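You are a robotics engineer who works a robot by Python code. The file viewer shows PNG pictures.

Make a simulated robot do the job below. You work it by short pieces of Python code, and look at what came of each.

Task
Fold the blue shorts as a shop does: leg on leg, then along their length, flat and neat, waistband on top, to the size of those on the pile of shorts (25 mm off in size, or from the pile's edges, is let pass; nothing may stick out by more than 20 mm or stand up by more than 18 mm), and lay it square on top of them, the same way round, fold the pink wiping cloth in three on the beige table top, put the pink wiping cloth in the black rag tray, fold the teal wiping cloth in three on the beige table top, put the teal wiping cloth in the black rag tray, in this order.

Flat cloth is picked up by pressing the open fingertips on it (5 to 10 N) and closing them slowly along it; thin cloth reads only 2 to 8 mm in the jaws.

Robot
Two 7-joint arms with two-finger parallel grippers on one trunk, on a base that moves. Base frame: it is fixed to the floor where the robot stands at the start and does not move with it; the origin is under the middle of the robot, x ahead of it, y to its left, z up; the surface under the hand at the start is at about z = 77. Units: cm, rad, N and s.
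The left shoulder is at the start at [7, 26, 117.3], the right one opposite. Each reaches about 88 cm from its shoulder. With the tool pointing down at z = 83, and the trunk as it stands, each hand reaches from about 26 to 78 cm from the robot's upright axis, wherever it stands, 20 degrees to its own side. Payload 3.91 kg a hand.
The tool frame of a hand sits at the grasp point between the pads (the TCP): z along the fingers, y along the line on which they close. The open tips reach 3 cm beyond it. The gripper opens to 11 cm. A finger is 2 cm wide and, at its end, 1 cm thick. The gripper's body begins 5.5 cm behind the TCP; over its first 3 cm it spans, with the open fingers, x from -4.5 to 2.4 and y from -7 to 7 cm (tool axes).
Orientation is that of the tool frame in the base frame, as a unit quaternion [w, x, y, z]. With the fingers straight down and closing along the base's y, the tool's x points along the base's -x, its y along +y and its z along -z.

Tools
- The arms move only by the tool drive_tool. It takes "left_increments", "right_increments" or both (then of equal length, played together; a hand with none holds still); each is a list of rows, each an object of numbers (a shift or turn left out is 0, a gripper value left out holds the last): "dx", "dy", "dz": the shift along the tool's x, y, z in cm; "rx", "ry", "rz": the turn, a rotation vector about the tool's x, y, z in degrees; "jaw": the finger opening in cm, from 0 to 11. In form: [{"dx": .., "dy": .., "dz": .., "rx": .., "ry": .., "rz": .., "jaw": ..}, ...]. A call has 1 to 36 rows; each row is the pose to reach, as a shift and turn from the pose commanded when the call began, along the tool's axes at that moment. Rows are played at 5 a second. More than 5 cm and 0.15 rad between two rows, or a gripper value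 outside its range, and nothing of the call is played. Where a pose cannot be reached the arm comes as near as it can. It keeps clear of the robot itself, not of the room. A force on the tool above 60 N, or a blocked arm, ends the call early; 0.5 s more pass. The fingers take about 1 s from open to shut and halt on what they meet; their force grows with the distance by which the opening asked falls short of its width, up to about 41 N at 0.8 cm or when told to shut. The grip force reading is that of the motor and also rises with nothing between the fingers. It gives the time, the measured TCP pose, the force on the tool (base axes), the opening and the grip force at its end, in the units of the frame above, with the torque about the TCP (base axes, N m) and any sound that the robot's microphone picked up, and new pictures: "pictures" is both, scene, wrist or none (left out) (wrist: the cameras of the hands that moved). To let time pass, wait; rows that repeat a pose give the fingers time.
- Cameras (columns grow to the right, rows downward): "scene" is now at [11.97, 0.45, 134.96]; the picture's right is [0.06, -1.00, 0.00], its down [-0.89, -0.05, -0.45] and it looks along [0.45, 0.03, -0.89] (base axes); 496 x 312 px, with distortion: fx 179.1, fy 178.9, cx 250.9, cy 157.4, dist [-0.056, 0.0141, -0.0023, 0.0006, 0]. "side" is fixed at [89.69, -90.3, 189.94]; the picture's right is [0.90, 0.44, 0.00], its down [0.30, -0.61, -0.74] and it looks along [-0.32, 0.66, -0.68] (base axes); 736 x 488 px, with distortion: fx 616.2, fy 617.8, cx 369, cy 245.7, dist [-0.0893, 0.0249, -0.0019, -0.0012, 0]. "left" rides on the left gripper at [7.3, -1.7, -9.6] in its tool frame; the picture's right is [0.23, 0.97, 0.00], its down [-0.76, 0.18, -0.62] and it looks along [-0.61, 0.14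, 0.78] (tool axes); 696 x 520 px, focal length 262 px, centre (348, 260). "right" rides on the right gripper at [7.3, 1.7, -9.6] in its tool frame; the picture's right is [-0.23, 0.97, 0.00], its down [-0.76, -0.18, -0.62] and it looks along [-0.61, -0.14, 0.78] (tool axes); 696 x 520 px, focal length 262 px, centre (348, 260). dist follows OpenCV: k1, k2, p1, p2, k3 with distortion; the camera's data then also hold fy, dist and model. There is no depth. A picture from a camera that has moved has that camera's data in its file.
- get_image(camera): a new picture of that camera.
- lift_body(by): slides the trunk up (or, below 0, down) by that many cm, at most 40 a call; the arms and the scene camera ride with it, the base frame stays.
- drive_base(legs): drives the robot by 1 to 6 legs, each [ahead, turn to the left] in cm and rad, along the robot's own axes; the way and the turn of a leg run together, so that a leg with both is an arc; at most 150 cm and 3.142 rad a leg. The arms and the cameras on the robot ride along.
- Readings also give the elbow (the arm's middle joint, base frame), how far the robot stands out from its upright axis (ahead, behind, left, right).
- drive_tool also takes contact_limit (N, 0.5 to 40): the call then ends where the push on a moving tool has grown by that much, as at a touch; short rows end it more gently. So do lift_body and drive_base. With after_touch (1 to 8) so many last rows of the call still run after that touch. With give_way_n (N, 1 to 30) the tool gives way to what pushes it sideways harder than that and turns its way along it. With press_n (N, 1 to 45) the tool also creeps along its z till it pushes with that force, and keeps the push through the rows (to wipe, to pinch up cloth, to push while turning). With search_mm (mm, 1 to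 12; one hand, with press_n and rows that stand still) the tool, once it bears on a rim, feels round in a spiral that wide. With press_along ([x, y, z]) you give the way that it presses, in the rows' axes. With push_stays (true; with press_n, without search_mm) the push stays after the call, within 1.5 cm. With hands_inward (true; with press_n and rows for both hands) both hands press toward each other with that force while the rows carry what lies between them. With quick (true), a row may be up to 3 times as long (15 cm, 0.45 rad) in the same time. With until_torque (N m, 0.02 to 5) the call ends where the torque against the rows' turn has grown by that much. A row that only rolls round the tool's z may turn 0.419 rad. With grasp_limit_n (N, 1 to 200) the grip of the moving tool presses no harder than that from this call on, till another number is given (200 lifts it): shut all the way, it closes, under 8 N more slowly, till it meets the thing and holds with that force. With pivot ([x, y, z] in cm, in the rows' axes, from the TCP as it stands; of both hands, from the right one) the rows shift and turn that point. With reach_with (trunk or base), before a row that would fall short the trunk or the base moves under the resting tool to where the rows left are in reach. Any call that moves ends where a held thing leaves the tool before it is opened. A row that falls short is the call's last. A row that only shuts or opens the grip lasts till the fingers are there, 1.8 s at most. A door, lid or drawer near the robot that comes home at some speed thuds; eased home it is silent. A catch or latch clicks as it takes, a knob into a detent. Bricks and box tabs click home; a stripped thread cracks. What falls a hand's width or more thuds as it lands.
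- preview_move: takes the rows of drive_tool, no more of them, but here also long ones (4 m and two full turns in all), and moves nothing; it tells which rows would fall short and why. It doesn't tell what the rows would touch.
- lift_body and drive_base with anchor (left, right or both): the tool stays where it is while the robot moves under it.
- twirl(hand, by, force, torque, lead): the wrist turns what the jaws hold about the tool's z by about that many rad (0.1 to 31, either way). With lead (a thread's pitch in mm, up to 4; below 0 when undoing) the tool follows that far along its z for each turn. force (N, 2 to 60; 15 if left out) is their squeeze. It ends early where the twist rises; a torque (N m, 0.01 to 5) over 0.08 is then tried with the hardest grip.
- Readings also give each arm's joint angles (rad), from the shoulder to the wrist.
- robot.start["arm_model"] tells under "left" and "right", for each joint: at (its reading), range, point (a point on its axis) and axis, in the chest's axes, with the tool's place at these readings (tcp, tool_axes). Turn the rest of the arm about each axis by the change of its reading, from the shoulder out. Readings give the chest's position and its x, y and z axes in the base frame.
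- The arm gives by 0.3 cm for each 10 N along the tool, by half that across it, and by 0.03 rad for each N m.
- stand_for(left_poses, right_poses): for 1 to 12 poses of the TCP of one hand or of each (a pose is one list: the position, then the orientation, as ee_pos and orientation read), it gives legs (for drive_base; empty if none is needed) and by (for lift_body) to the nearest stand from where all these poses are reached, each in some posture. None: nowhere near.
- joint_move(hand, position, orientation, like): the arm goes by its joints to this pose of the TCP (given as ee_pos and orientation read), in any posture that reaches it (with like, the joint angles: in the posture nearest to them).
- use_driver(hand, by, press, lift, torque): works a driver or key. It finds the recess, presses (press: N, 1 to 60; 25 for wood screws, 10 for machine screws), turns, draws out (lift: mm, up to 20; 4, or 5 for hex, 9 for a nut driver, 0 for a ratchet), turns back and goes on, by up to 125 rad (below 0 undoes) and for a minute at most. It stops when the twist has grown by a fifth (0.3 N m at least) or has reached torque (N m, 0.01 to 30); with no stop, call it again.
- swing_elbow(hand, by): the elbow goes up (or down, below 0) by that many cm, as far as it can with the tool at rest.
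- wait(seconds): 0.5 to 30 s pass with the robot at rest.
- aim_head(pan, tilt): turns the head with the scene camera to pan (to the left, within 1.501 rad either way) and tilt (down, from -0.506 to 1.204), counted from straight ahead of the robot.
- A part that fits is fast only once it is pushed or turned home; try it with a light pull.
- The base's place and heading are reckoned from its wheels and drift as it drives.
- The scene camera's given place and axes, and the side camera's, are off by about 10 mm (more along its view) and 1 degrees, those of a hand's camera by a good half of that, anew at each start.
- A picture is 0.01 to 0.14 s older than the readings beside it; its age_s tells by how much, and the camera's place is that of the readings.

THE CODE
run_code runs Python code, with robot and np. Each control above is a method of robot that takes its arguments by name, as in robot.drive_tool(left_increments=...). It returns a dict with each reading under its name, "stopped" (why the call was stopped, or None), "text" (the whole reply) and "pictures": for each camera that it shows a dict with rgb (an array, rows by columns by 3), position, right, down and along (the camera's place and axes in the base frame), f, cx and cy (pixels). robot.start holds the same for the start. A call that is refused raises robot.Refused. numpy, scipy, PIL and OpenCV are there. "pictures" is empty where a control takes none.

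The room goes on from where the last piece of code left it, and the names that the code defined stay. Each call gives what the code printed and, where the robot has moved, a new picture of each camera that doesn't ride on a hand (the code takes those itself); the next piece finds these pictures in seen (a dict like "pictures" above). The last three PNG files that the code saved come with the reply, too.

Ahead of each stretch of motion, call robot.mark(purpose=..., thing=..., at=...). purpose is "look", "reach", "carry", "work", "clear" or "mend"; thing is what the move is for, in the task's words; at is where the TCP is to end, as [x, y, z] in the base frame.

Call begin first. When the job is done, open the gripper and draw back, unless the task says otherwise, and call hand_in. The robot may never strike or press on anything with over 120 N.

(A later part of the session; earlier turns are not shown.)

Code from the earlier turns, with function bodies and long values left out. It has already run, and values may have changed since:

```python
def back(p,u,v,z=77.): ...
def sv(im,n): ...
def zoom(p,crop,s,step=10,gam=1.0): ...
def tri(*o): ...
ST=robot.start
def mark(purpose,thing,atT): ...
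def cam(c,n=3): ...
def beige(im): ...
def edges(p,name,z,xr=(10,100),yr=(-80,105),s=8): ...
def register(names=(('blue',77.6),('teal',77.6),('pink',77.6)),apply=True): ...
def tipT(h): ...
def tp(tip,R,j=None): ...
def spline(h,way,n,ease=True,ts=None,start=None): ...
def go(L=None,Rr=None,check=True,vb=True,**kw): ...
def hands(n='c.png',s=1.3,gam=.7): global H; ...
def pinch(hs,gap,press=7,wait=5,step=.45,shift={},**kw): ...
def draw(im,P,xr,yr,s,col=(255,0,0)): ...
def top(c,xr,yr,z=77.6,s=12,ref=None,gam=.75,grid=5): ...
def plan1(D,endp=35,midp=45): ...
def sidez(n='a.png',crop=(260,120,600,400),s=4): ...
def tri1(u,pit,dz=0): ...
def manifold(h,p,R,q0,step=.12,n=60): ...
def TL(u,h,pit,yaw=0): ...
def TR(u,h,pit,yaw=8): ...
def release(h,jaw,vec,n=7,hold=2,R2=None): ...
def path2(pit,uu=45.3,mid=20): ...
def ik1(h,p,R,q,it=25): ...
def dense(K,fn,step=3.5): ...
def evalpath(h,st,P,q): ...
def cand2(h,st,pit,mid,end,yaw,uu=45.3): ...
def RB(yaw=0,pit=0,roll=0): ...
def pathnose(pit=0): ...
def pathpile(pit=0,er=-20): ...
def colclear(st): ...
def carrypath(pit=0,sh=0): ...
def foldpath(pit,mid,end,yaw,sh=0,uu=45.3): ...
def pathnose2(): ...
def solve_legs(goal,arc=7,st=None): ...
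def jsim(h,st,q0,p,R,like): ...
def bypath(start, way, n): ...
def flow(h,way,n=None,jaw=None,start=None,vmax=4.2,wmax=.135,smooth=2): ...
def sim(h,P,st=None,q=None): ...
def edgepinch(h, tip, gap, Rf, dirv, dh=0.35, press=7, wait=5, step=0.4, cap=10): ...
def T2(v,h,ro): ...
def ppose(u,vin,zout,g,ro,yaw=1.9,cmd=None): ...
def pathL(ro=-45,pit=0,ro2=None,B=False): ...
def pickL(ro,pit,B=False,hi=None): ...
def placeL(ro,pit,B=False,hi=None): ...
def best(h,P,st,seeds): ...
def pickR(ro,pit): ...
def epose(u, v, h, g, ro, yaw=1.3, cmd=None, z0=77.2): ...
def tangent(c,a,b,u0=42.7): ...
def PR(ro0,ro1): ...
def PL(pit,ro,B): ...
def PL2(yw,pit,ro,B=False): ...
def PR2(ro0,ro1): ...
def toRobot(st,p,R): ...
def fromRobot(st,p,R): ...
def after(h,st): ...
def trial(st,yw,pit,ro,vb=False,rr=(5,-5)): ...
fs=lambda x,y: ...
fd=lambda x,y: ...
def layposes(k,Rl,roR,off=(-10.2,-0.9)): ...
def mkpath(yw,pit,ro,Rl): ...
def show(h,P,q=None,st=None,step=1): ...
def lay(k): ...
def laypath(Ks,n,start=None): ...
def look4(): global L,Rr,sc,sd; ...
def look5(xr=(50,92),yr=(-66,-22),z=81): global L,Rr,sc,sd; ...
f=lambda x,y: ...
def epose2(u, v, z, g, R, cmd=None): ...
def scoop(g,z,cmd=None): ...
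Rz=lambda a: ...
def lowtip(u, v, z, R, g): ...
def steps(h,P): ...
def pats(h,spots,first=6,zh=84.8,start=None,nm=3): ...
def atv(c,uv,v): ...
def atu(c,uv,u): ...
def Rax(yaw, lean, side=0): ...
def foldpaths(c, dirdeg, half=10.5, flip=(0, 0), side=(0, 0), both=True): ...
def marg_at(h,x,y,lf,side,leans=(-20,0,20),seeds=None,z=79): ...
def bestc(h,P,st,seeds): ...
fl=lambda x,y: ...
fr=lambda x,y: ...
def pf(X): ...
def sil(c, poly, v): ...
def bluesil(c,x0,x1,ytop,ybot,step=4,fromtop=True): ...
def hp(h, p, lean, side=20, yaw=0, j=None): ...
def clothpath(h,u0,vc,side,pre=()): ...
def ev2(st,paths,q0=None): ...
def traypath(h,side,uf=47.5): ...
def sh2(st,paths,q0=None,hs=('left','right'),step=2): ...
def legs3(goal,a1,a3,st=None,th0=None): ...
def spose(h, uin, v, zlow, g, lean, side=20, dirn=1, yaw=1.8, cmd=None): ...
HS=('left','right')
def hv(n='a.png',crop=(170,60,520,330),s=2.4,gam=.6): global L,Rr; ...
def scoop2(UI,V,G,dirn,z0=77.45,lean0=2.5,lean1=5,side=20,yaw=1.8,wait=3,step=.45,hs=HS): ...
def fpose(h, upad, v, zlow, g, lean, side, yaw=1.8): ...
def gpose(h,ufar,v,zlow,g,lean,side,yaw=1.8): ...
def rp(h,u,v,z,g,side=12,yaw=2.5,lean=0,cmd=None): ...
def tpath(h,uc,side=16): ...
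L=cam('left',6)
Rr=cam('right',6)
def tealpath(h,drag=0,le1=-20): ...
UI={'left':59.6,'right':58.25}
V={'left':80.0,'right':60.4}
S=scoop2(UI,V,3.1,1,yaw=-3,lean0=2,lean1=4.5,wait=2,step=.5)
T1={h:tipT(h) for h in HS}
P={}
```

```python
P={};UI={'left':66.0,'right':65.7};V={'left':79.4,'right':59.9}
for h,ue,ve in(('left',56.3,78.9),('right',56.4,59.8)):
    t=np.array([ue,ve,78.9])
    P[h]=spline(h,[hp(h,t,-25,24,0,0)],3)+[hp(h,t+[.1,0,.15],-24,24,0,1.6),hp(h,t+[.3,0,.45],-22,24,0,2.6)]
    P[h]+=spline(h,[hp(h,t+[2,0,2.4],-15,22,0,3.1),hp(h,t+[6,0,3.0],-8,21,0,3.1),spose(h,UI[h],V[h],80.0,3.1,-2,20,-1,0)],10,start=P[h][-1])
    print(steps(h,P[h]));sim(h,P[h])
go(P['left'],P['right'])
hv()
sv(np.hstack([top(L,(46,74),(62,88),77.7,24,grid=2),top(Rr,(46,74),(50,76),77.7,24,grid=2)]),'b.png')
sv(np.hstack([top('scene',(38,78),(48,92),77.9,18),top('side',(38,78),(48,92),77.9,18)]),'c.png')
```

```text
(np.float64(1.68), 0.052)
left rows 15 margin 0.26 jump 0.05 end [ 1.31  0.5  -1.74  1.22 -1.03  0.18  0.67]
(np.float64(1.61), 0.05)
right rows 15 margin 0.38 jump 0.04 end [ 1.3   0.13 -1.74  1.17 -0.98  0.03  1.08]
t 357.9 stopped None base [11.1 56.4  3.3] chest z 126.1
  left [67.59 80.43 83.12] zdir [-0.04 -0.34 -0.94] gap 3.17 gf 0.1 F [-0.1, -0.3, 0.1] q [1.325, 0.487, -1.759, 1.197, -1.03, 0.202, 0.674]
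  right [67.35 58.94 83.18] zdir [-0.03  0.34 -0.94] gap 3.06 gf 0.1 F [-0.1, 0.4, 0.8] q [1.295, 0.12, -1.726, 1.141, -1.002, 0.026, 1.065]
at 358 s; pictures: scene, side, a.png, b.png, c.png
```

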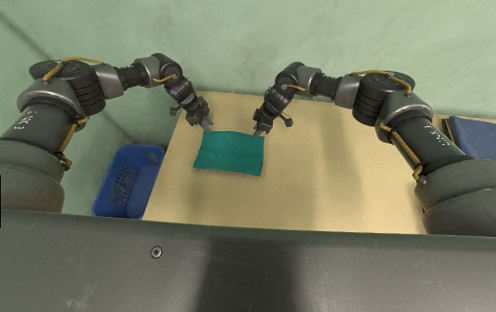

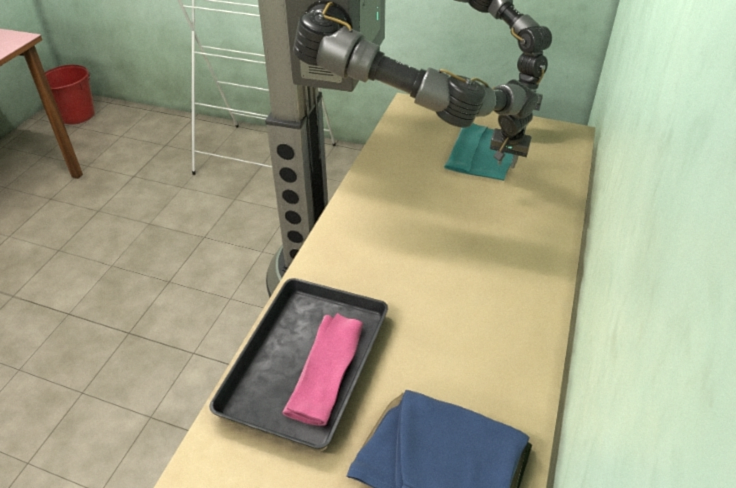

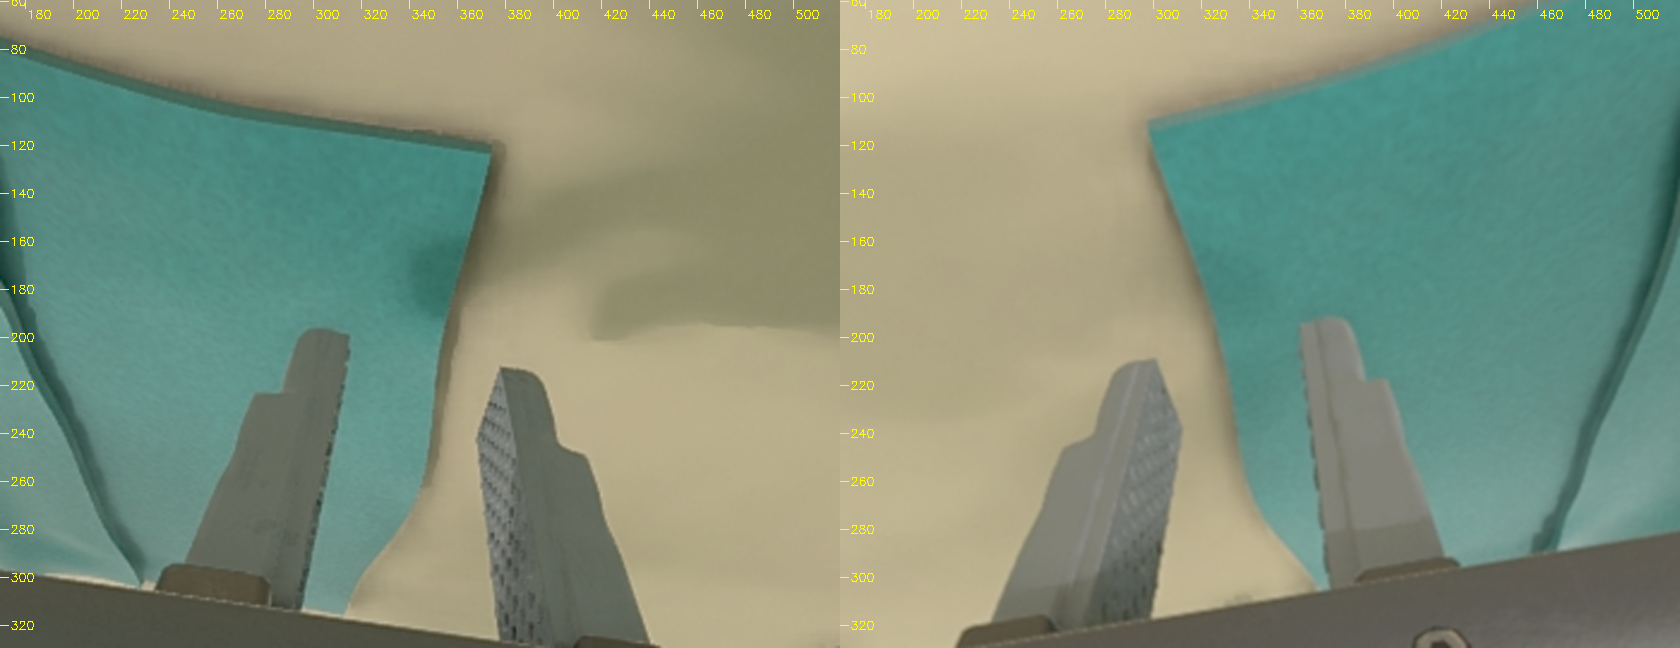

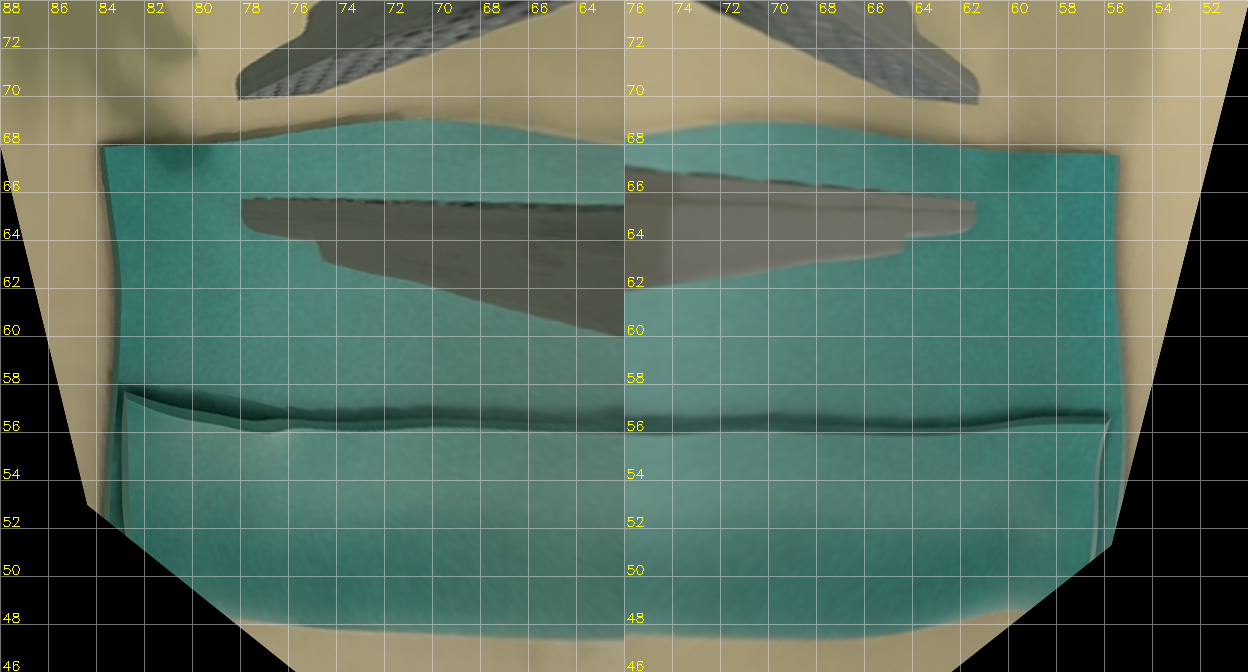

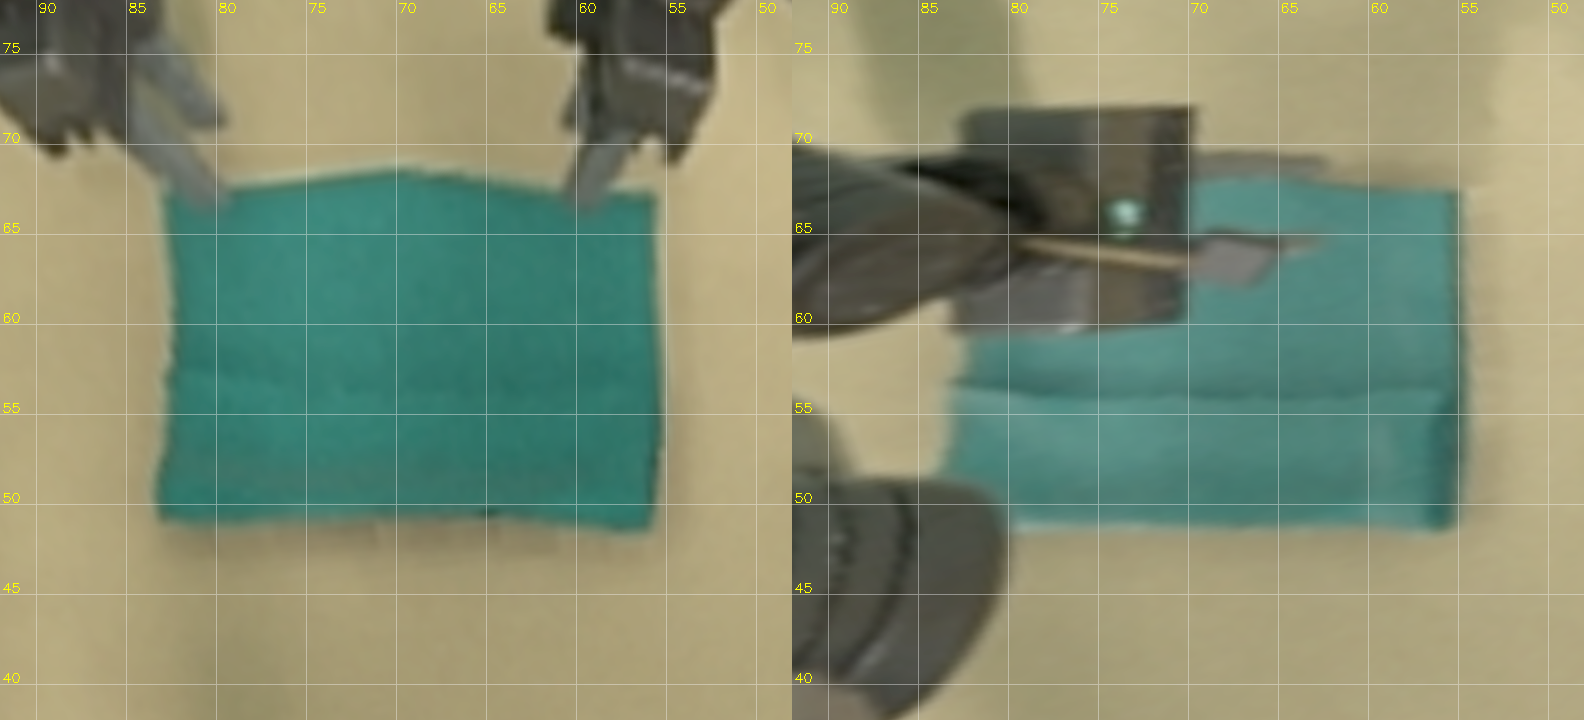

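```python
mark('reach','teal wiping cloth',(66.3,69.6,80.5))
UI={'left':66.05,'right':65.75}
S=scoop2(UI,V,3.1,-1,yaw=0,lean0=2,lean1=4.5,wait=2,step=.5)
P={h:spline(h,[S[h][0]],4) for h in HS}
go(P['left'],P['right'],vb=False)
go(S['left'][1:-1],S['right'][1:-1],check=False,press_n=6)
hv('b.png')
mark('work','teal wiping cloth',(50,69.5,82.5))
T1={h:tipT(h) for h in HS}
for h in HS:
    t=T1[h]
    P[h]=[hp(h,t+[0,0,.15],-4.5,20,0,0),hp(h,t+[0,0,.4],-4.5,20,0,0),hp(h,t+[-.15,0,.9],-4,20,0,0),hp(h,t+[-.6,0,1.7],-3.5,20,0,0)]
go(P['left'],P['right'])
hv()
```

```text
t 366.0 stopped None base [11.1 56.4  3.3] chest z 126.1
  left [66.67 80.18 80.42] zdir [-0.07 -0.34 -0.94] gap 0.68 gf 6.6 F [1.8, 0.2, 5.1] q [1.276, 0.459, -1.768, 1.133, -1.014, 0.225, 0.644]
  right [66.27 59.01 80.47] zdir [-0.07  0.34 -0.94] gap 0.68 gf 9.4 F [-0.3, -0.5, 7.9] q [1.246, 0.099, -1.733, 1.075, -0.986, 0.049, 1.026]
t 367.4 stopped None base [11.1 56.4  3.3] chest z 126.1
  left [65.89 80.18 81.78] zdir [-0.06 -0.33 -0.94] gap 0.25 gf 40.5 F [0.3, 0.1, 0.0] q [1.292, 0.503, -1.744, 1.241, -1.031, 0.169, 0.691]
  right [65.66 59.05 81.9 ] zdir [-0.06  0.34 -0.94] gap 0.25 gf 40.8 F [-0.1, 0.4, 0.5] q [1.26, 0.131, -1.709, 1.171, -1.005, 0.003, 1.072]
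at 368 s; pictures: scene, side, b.png, a.png
```

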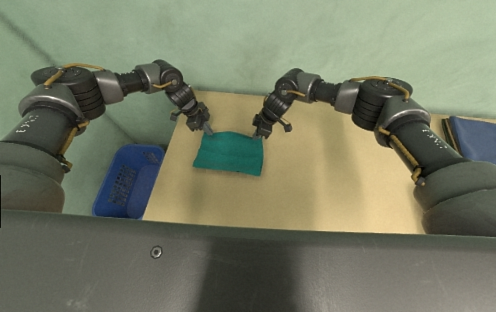

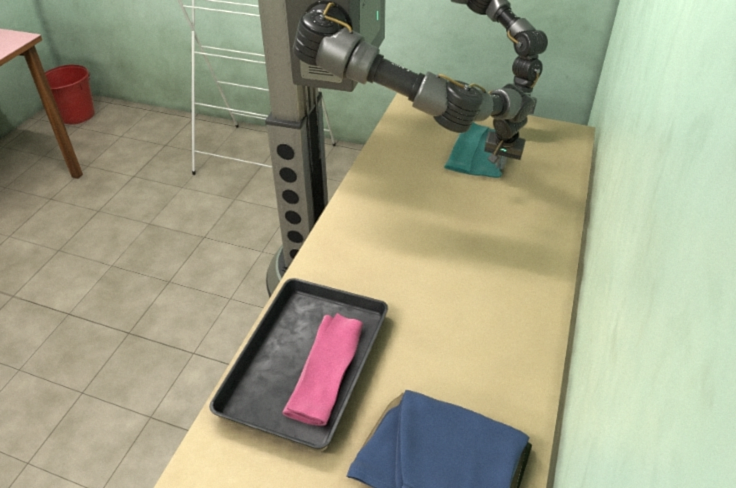

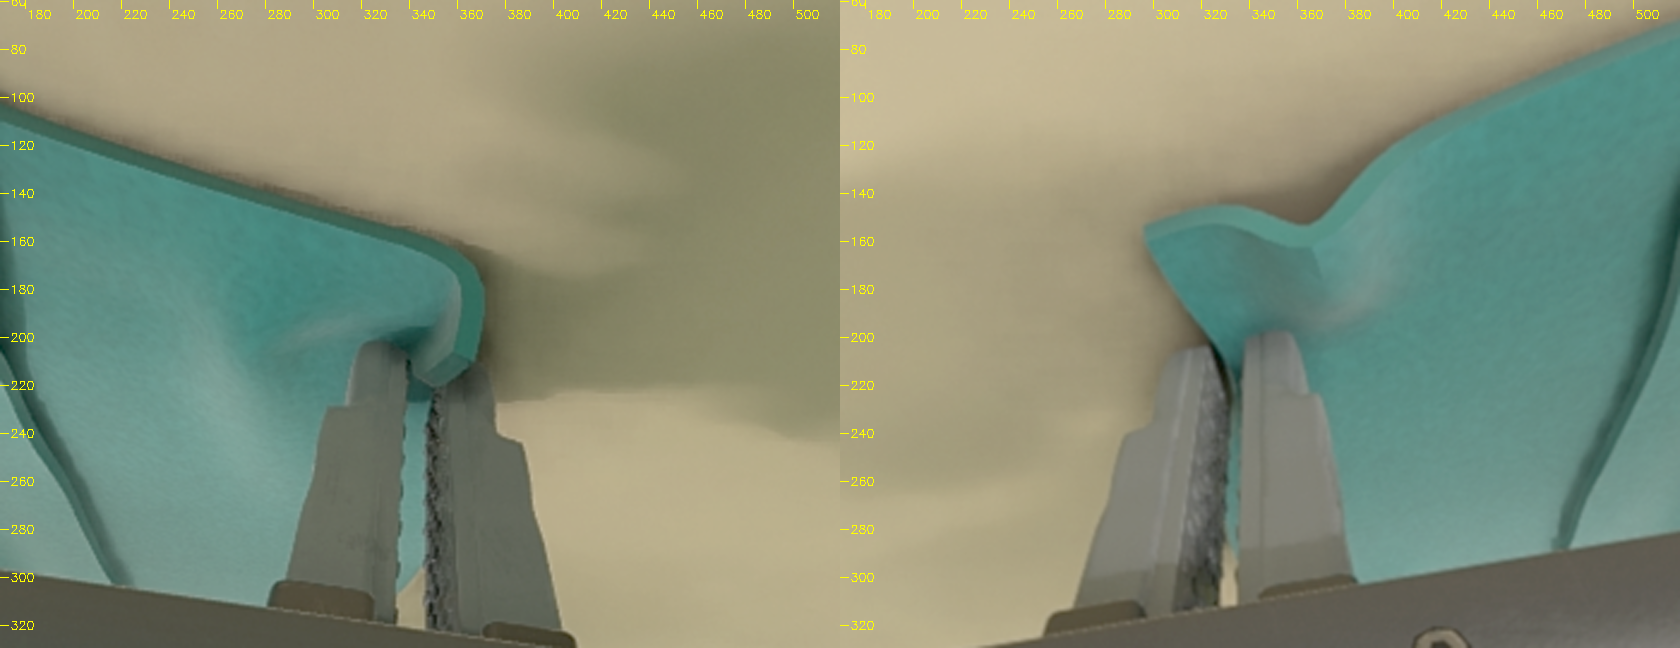

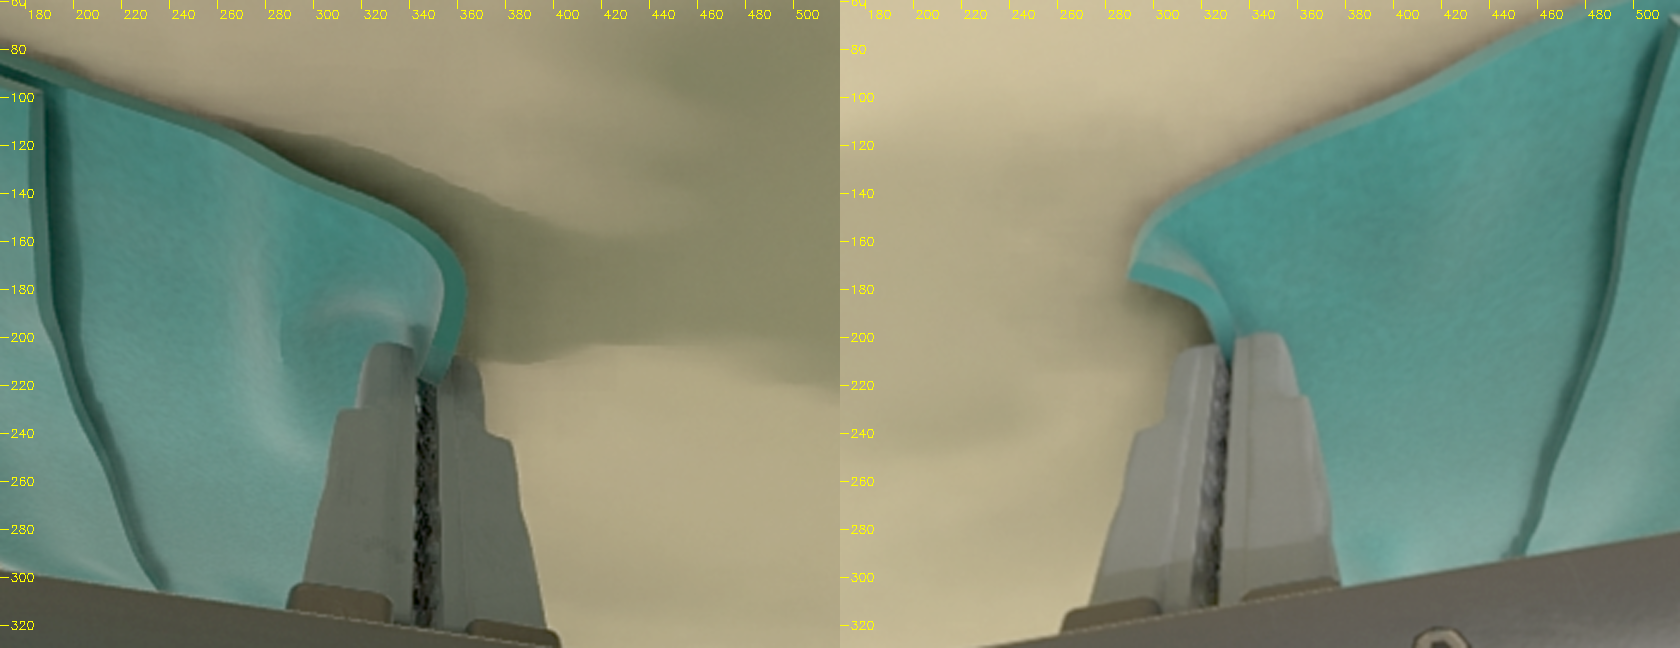

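```python
P={}
for h,um,ue,ve in(('left',58.7,51.2,79.1),('right',58.3,50.8,60.0)):
    v=tipT(h)[1]
    P[h]=spline(h,[hp(h,(um+3.3,v,82.4),2,20,0,0),hp(h,(um-.5,(v+ve)/2,84.2),10,20,0,0),hp(h,(ue+2.6,ve,82.8),19,20,0,0),hp(h,(ue,ve,80.3),25,20,0,0)],14)
    print(steps(h,P[h]));sim(h,P[h])
go(P['left'],P['right'])
hv()
sv(np.hstack([top(L,(42,68),(62,88),78.0,24,grid=2),top(Rr,(42,68),(50,76),78,24,grid=2)]),'b.png')
sv(np.hstack([top('scene',(38,72),(48,92),78.2,18),top('side',(38,72),(48,92),78.2,18)]),'c.png')
```

```text
(np.float64(1.73), 0.056)
left rows 14 margin 0.33 jump 0.12 end [ 0.98  0.95 -1.71  2.18 -0.52 -0.71  0.55]
(np.float64(1.74), 0.056)
right rows 14 margin 0.37 jump 0.11 end [ 1.14  0.17 -1.86  2.02 -1.08 -1.03  1.6 ]
t 370.9 stopped None base [11.1 56.4  3.3] chest z 126.16
  left [50.05 80.14 82.85] zdir [ 0.39 -0.34 -0.85] gap 0.25 gf 40.2 F [0.4, -0.2, 0.0] q [0.983, 0.951, -1.705, 2.169, -0.527, -0.696, 0.557]
  right [49.51 58.91 82.92] zdir [ 0.4   0.35 -0.85] gap 0.25 gf 41.6 F [0.0, 1.0, 0.6] q [1.136, 0.175, -1.852, 2.018, -1.072, -1.033, 1.581]
at 371 s; pictures: scene, side, a.png, b.png, c.png
```

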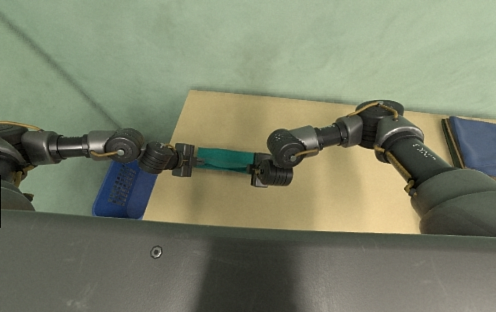

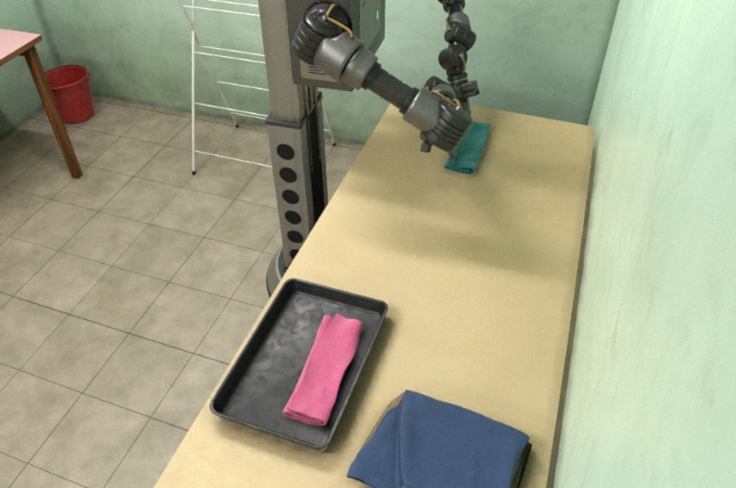

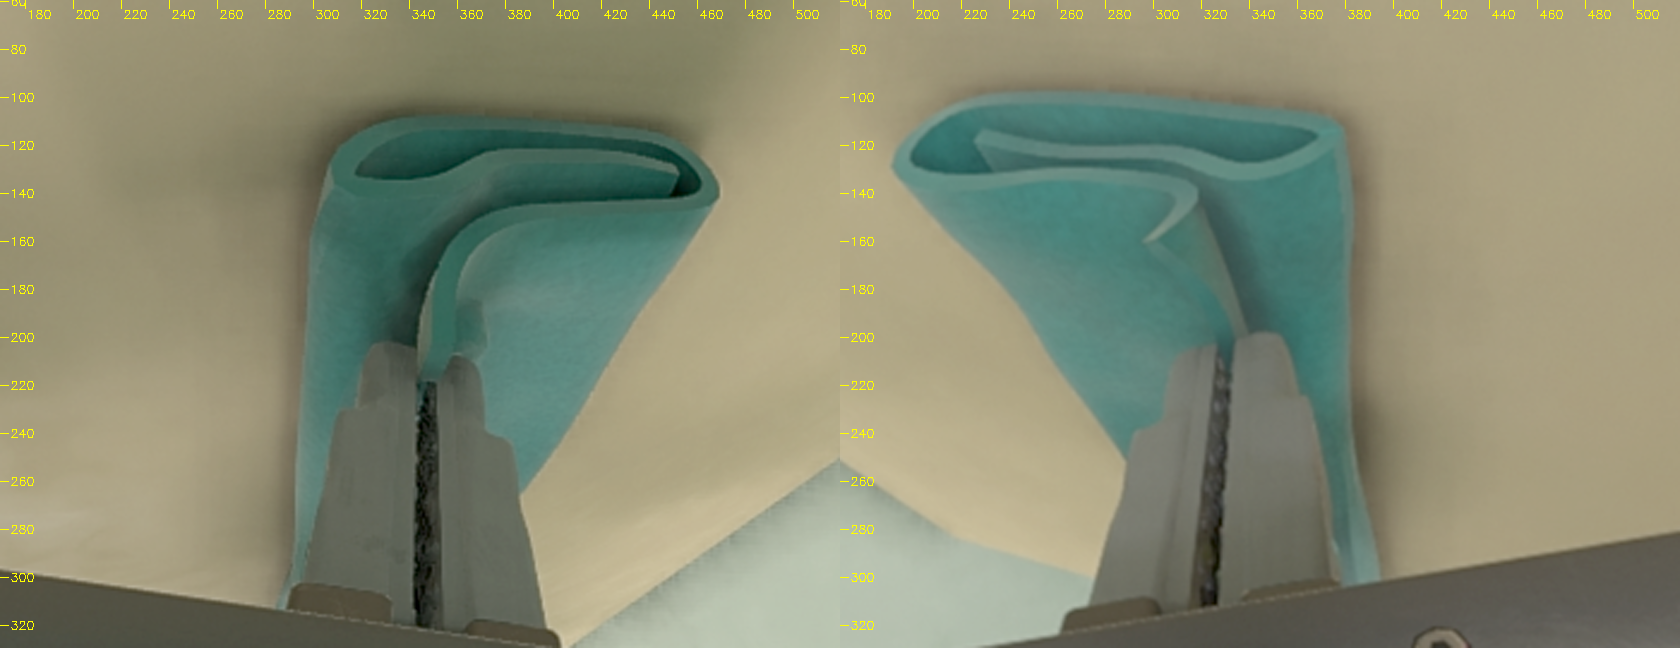

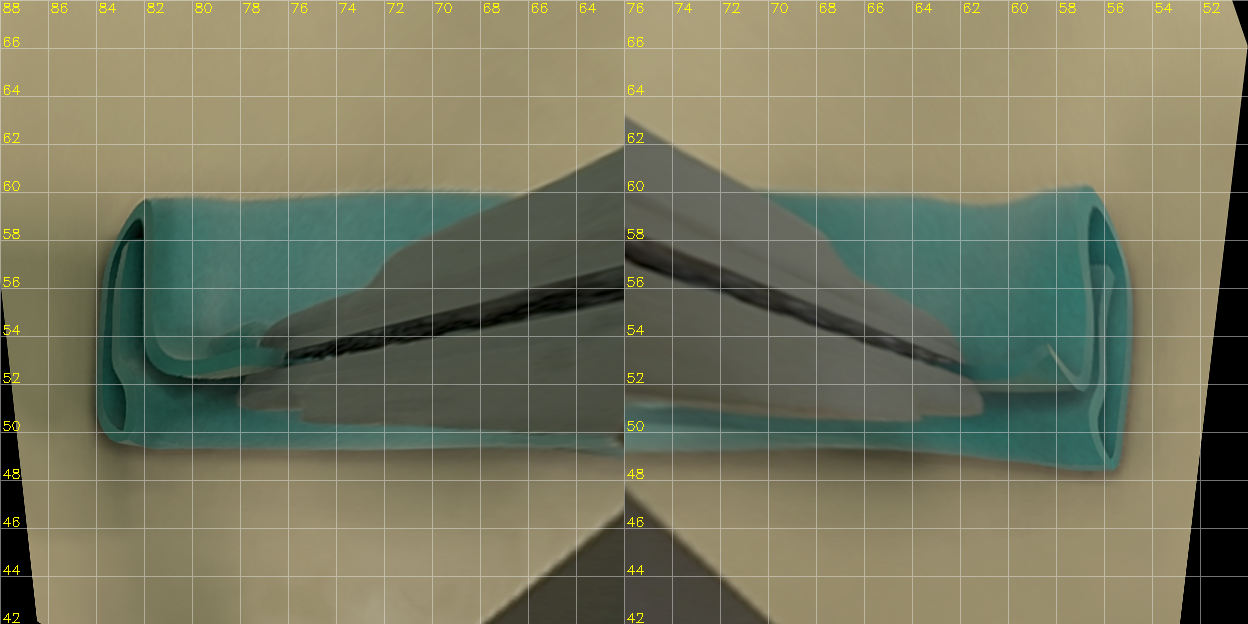

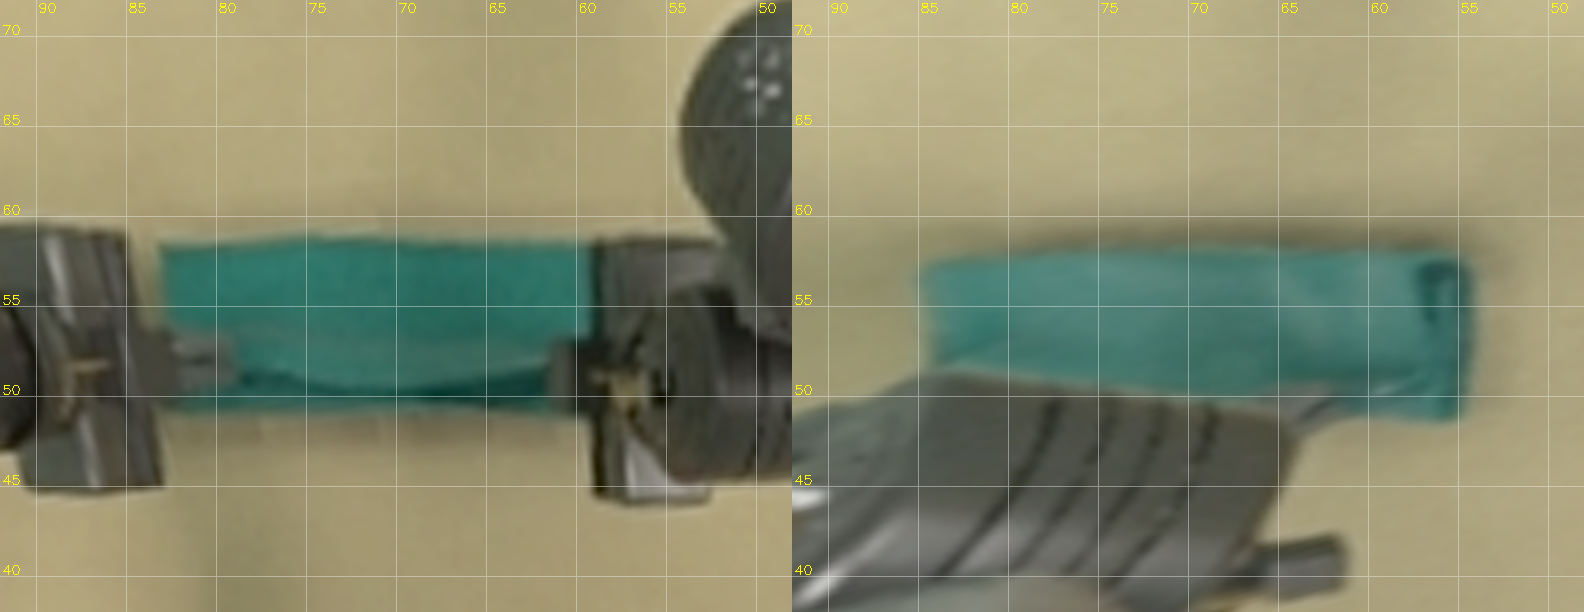

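```python
P={}
for h,ue,ve,z in(('left',51.0,79.0,79.8),('right',50.3,60.0,79.6)):
    t=np.array([ue,ve,z]);sg=1 if h=='left' else -1
    P[h]=spline(h,[hp(h,t,25,20,0,0)],2)+[hp(h,t+[-.1,0,.1],24,20,0,1.6),hp(h,t+[-.4,0,.45],22,20,0,2.6)]
    P[h]+=spline(h,[hp(h,t+[-1.2,0,2.2],17,20,0,3.6),hp(h,t+[1.2,-.3*sg,4.4],7,18,0,4.8)],7,start=P[h][-1])
    print(steps(h,P[h]))
go(P['left'],P['right'])
hv()
sv(np.hstack([top(L,(42,68),(62,88),78.4,24,grid=2),top(Rr,(42,68),(50,76),78.4,24,grid=2)]),'b.png')
sv(np.hstack([top('scene',(38,72),(48,92),78.2,18),top('side',(38,72),(48,92),78.2,18)]),'c.png')
```

```text
(np.float64(1.01), 0.048)
(np.float64(1.01), 0.048)
t 373.5 stopped None base [11.1 56.4  3.3] chest z 126.2
  left [51.88 79.61 87.1 ] zdir [ 0.12 -0.31 -0.94] gap 4.65 gf 0.0 F [0.2, 0.1, 0.1] q [1.265, 0.817, -1.7, 2.093, -1.005, -0.328, 1.047]
  right [51.2  59.39 86.85] zdir [ 0.11  0.31 -0.95] gap 4.64 gf 0.0 F [-0.2, 0.6, 0.5] q [1.264, 0.185, -1.709, 1.936, -1.183, -0.524, 1.656]
at 373 s; pictures: scene, side, a.png, b.png, c.png
```

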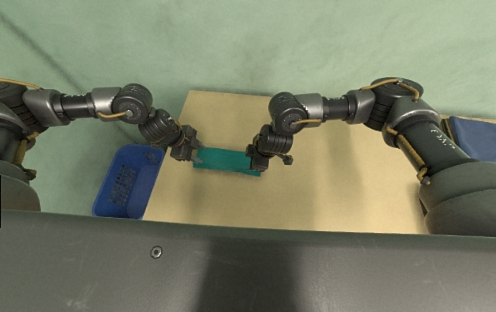

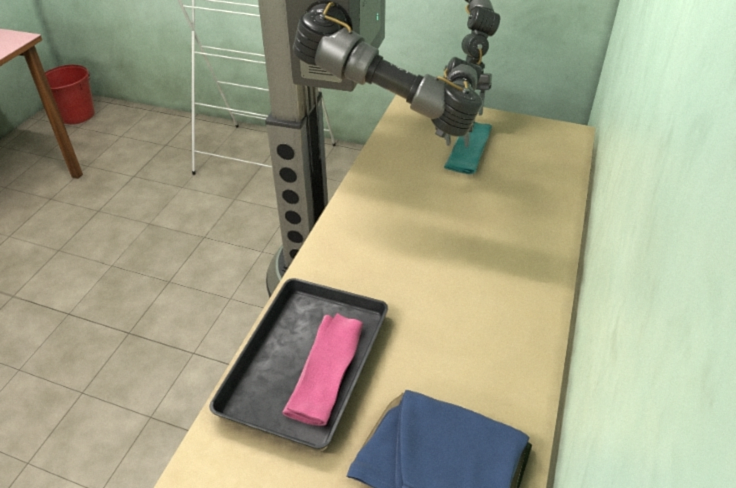

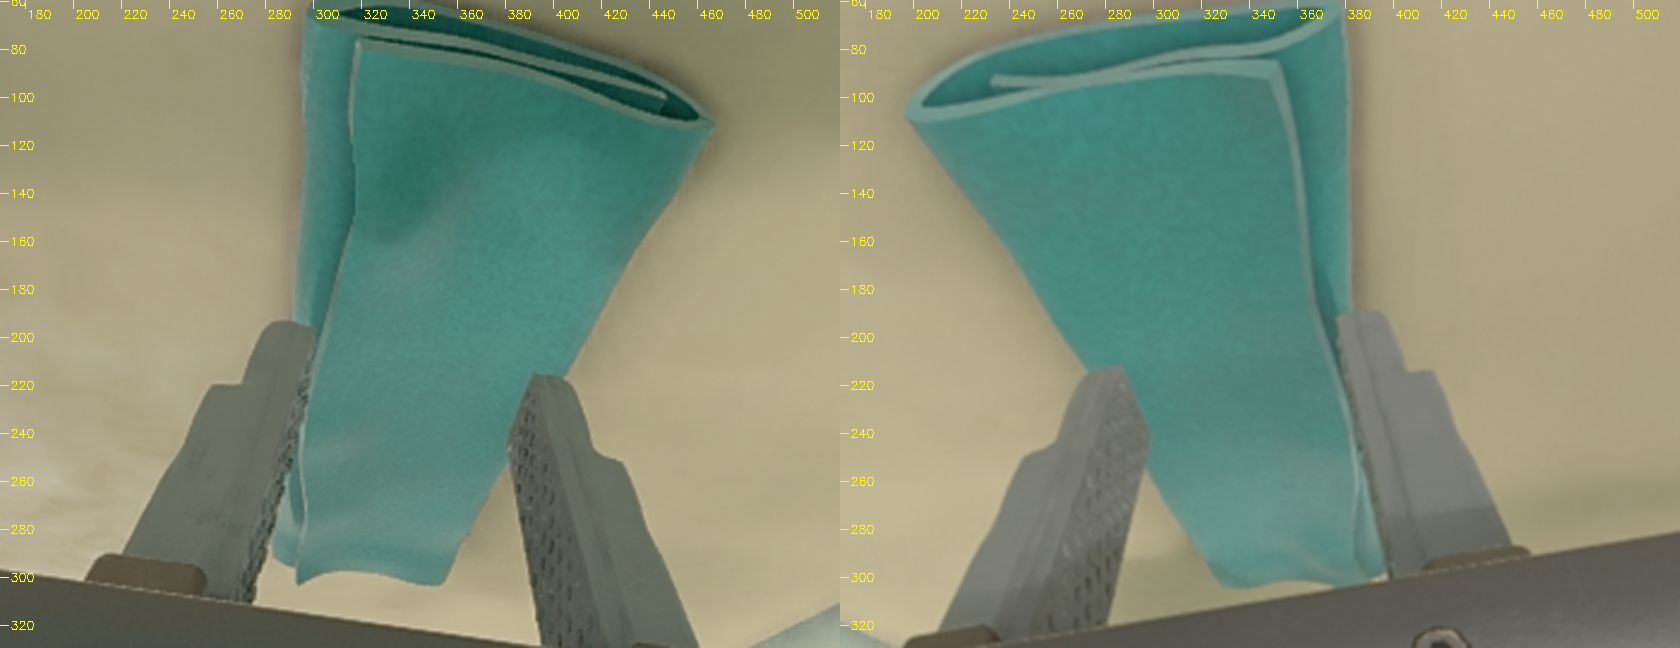

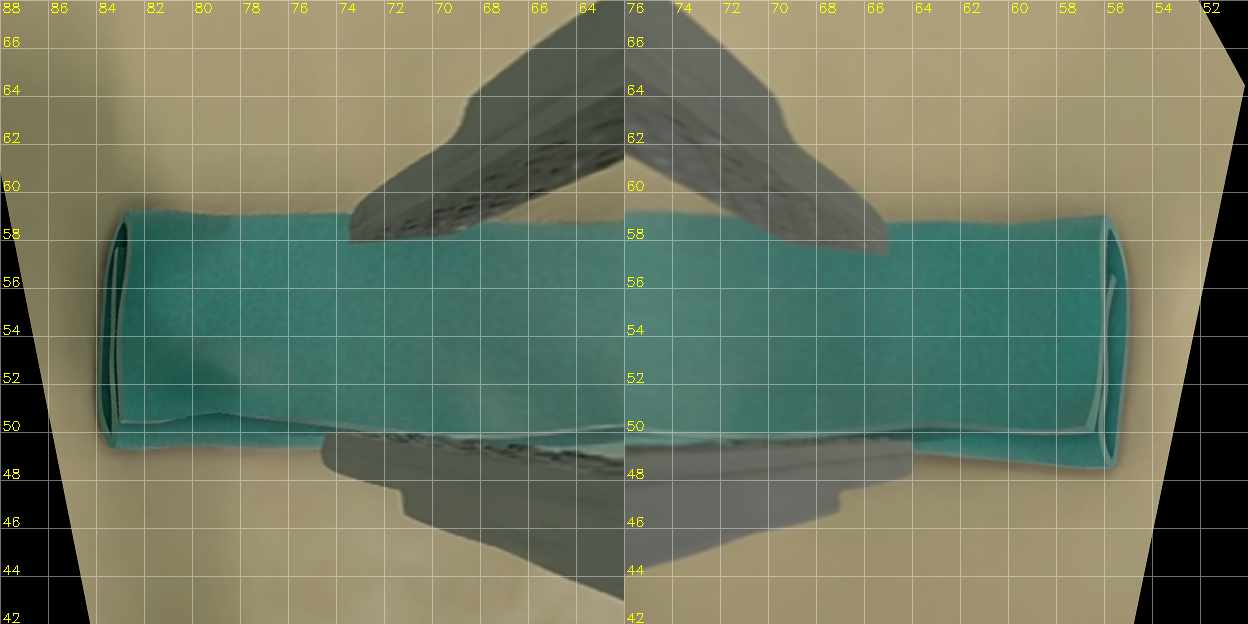

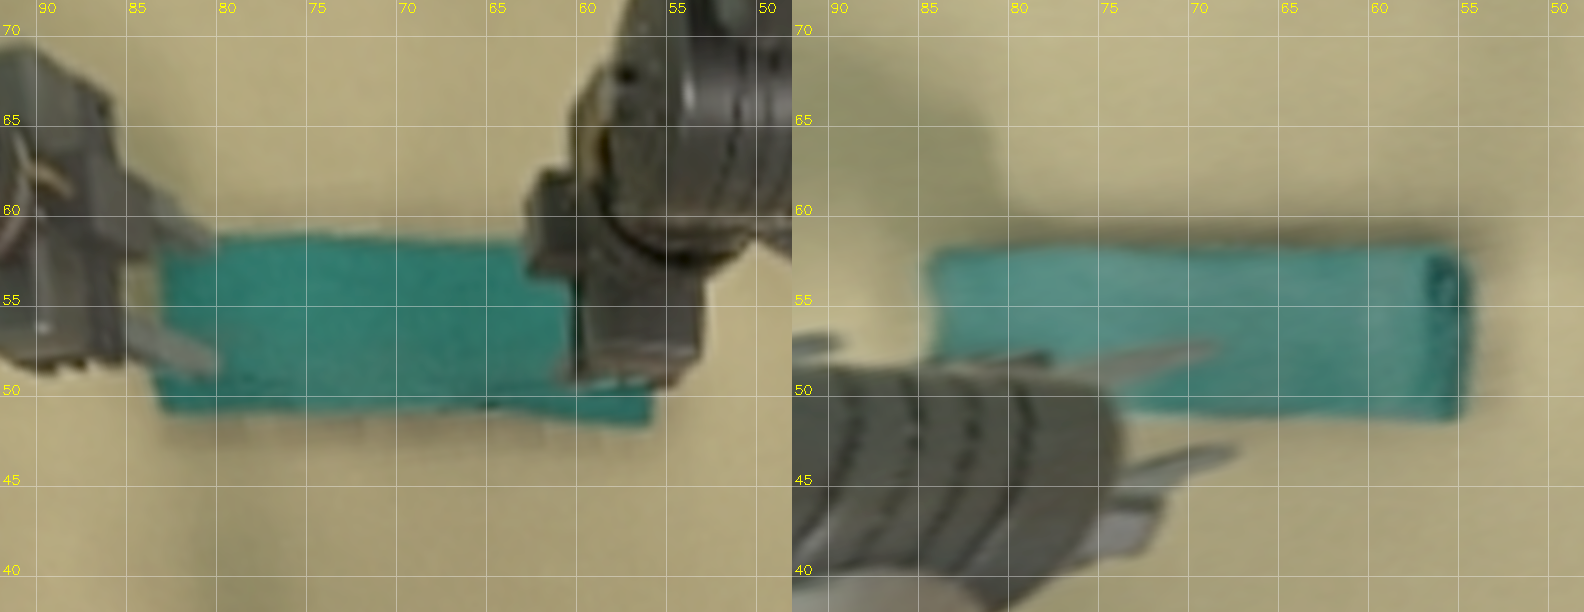

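```python
L=cam('left',8);Rr=cam('right',8);sd=cam('side',12)
sv(np.hstack([zoom(L,(270,220,400,315),6.5,10,.6),zoom(Rr,(290,220,420,315),6.5,10,.6)]),'a.png')
sv(zoom(sd,(435,115,505,185),13,10,.6),'b.png')
sv(zoom(Rr,(185,50,395,130),7,10,.6),'c.png')
```

```text
at 373 s; pictures: a.png, b.png, c.png
```

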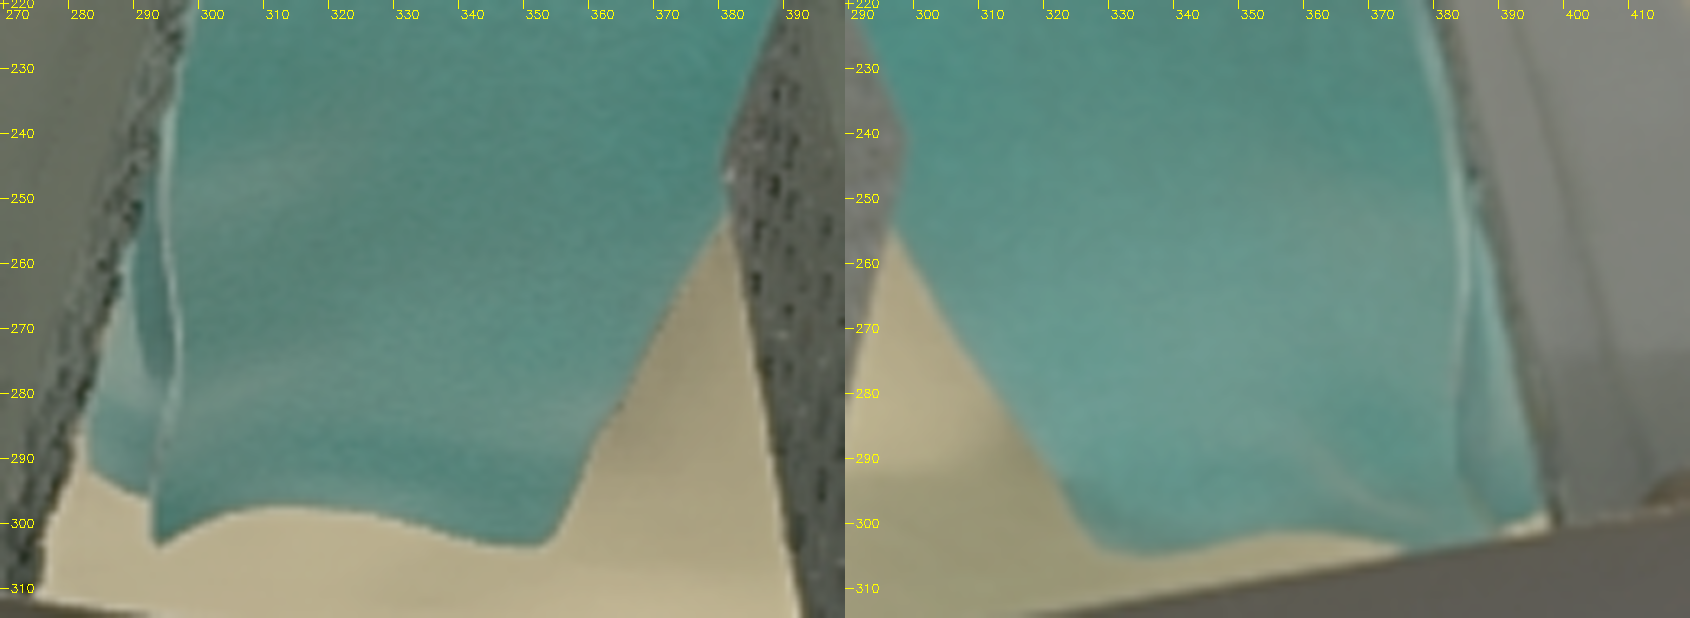

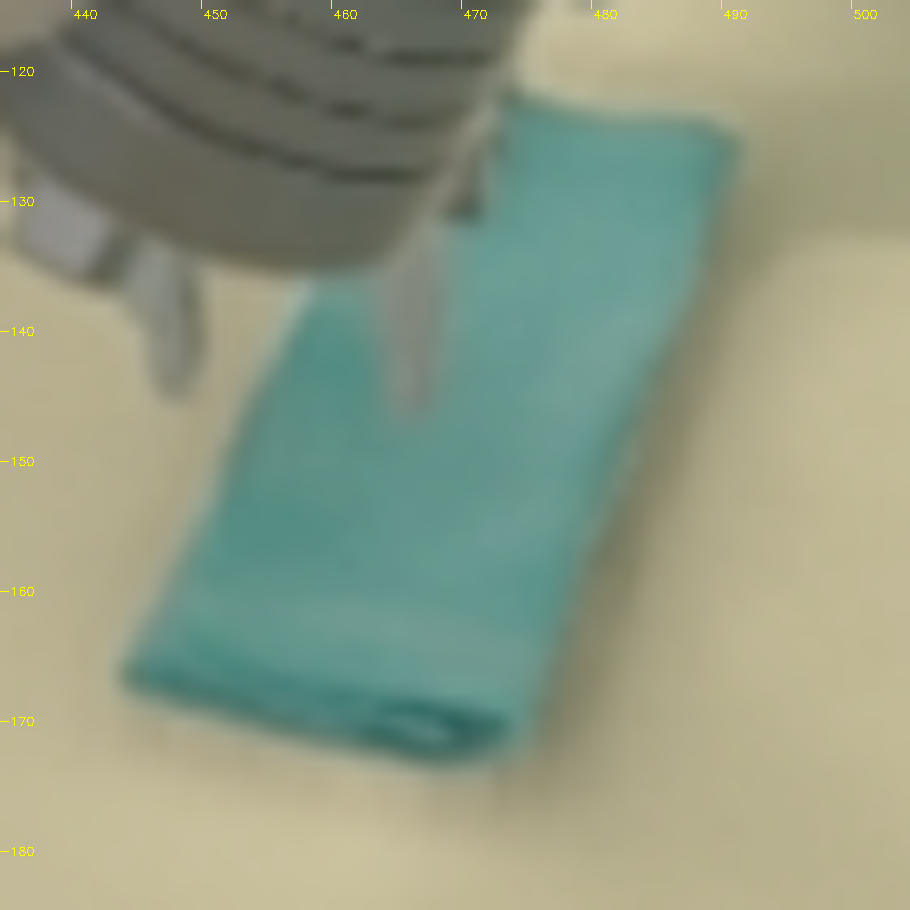

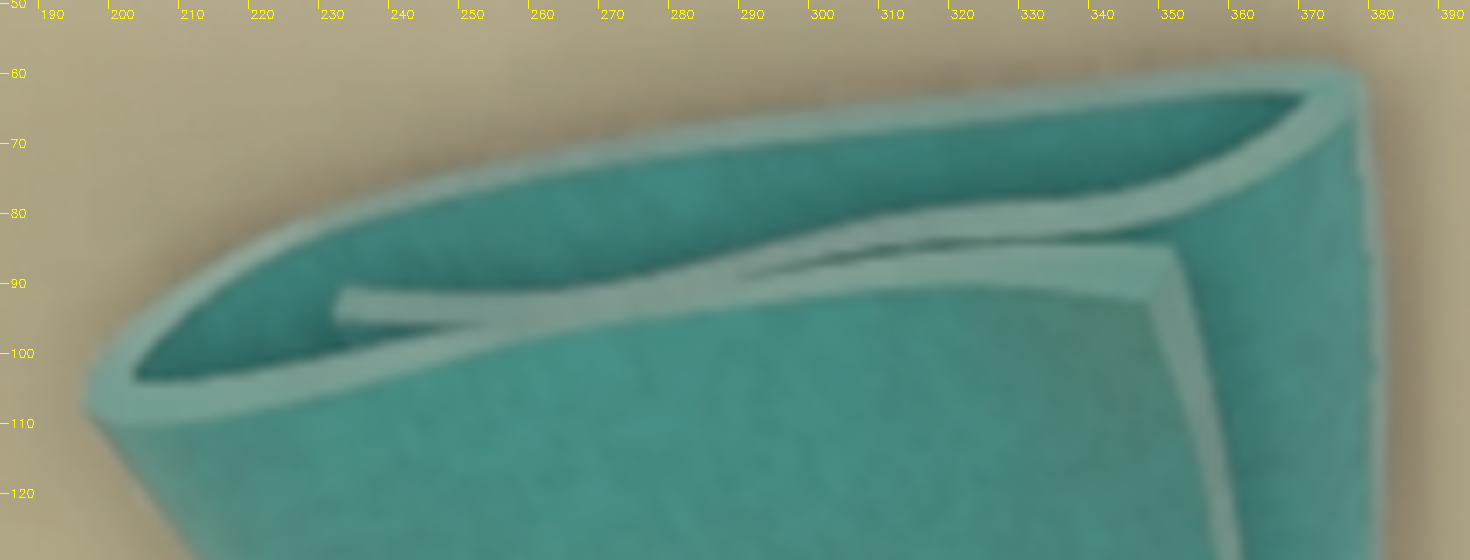

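```python
print('flap corner',tri((L,(293.5,303)),(Rr,(350,92))))
print('far fold top',tri((L,(350,303.5)),(Rr,(210,110))))
print('mid',tri((L,(313,297.5)),(Rr,(310,90.5))))
print('near fold',tri((L,(283,291)),(Rr,(378,64))))
# flap edge along its length: match by epipolar search between the two traced edges
eL=[(317,78),(315,110),(317,150),(306,185),(297,220),(294.5,245),(296,265),(297,275),(294,290),(293.5,303)]
eR=[(350,92),(357,110),(362,150),(368,185),(378,220),(383,245),(385,262),(383.5,280),(384,292),(389,300)]
def dens(e): e=np.array(e,float);return np.vstack([a+(b-a)*t for a,b in zip(e,e[1:]) for t in np.linspace(0,1,12,endpoint=False)])
for p in eL[3:]:
    print(p,atv(L,p,60),back(L,*p,79.3).round(1))
```

```text
flap corner (array([50.09, 56.25, 79.59]), [0.06, 0.06])
far fold top (array([57.89, 55.86, 79.19]), [0.06, 0.06])
mid (array([52.47, 56.22, 78.63]), [0.25, 0.25])
near fold (array([48.62, 56.02, 77.81]), [0.03, 0.03])
(306, 185) [50.9 60.  61. ] [50.3 76.5 79.3]
(297, 220) [49.9 60.  68.4] [49.8 72.7 79.3]
(294.5, 245) [49.8 60.  72.8] [49.8 69.1 79.3]
(296, 265) [50.1 60.  76. ] [50.1 65.5 79.3]
(297, 275) [50.3 60.  77.4] [50.3 63.4 79.3]
(294, 290) [50.1 60.  79.5] [50.1 59.6 79.3]
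(293.5, 303) [50.1 60.  81.2] [50.2 55.5 79.3]
at 373 s; pictures: none, as the robot has not moved
```

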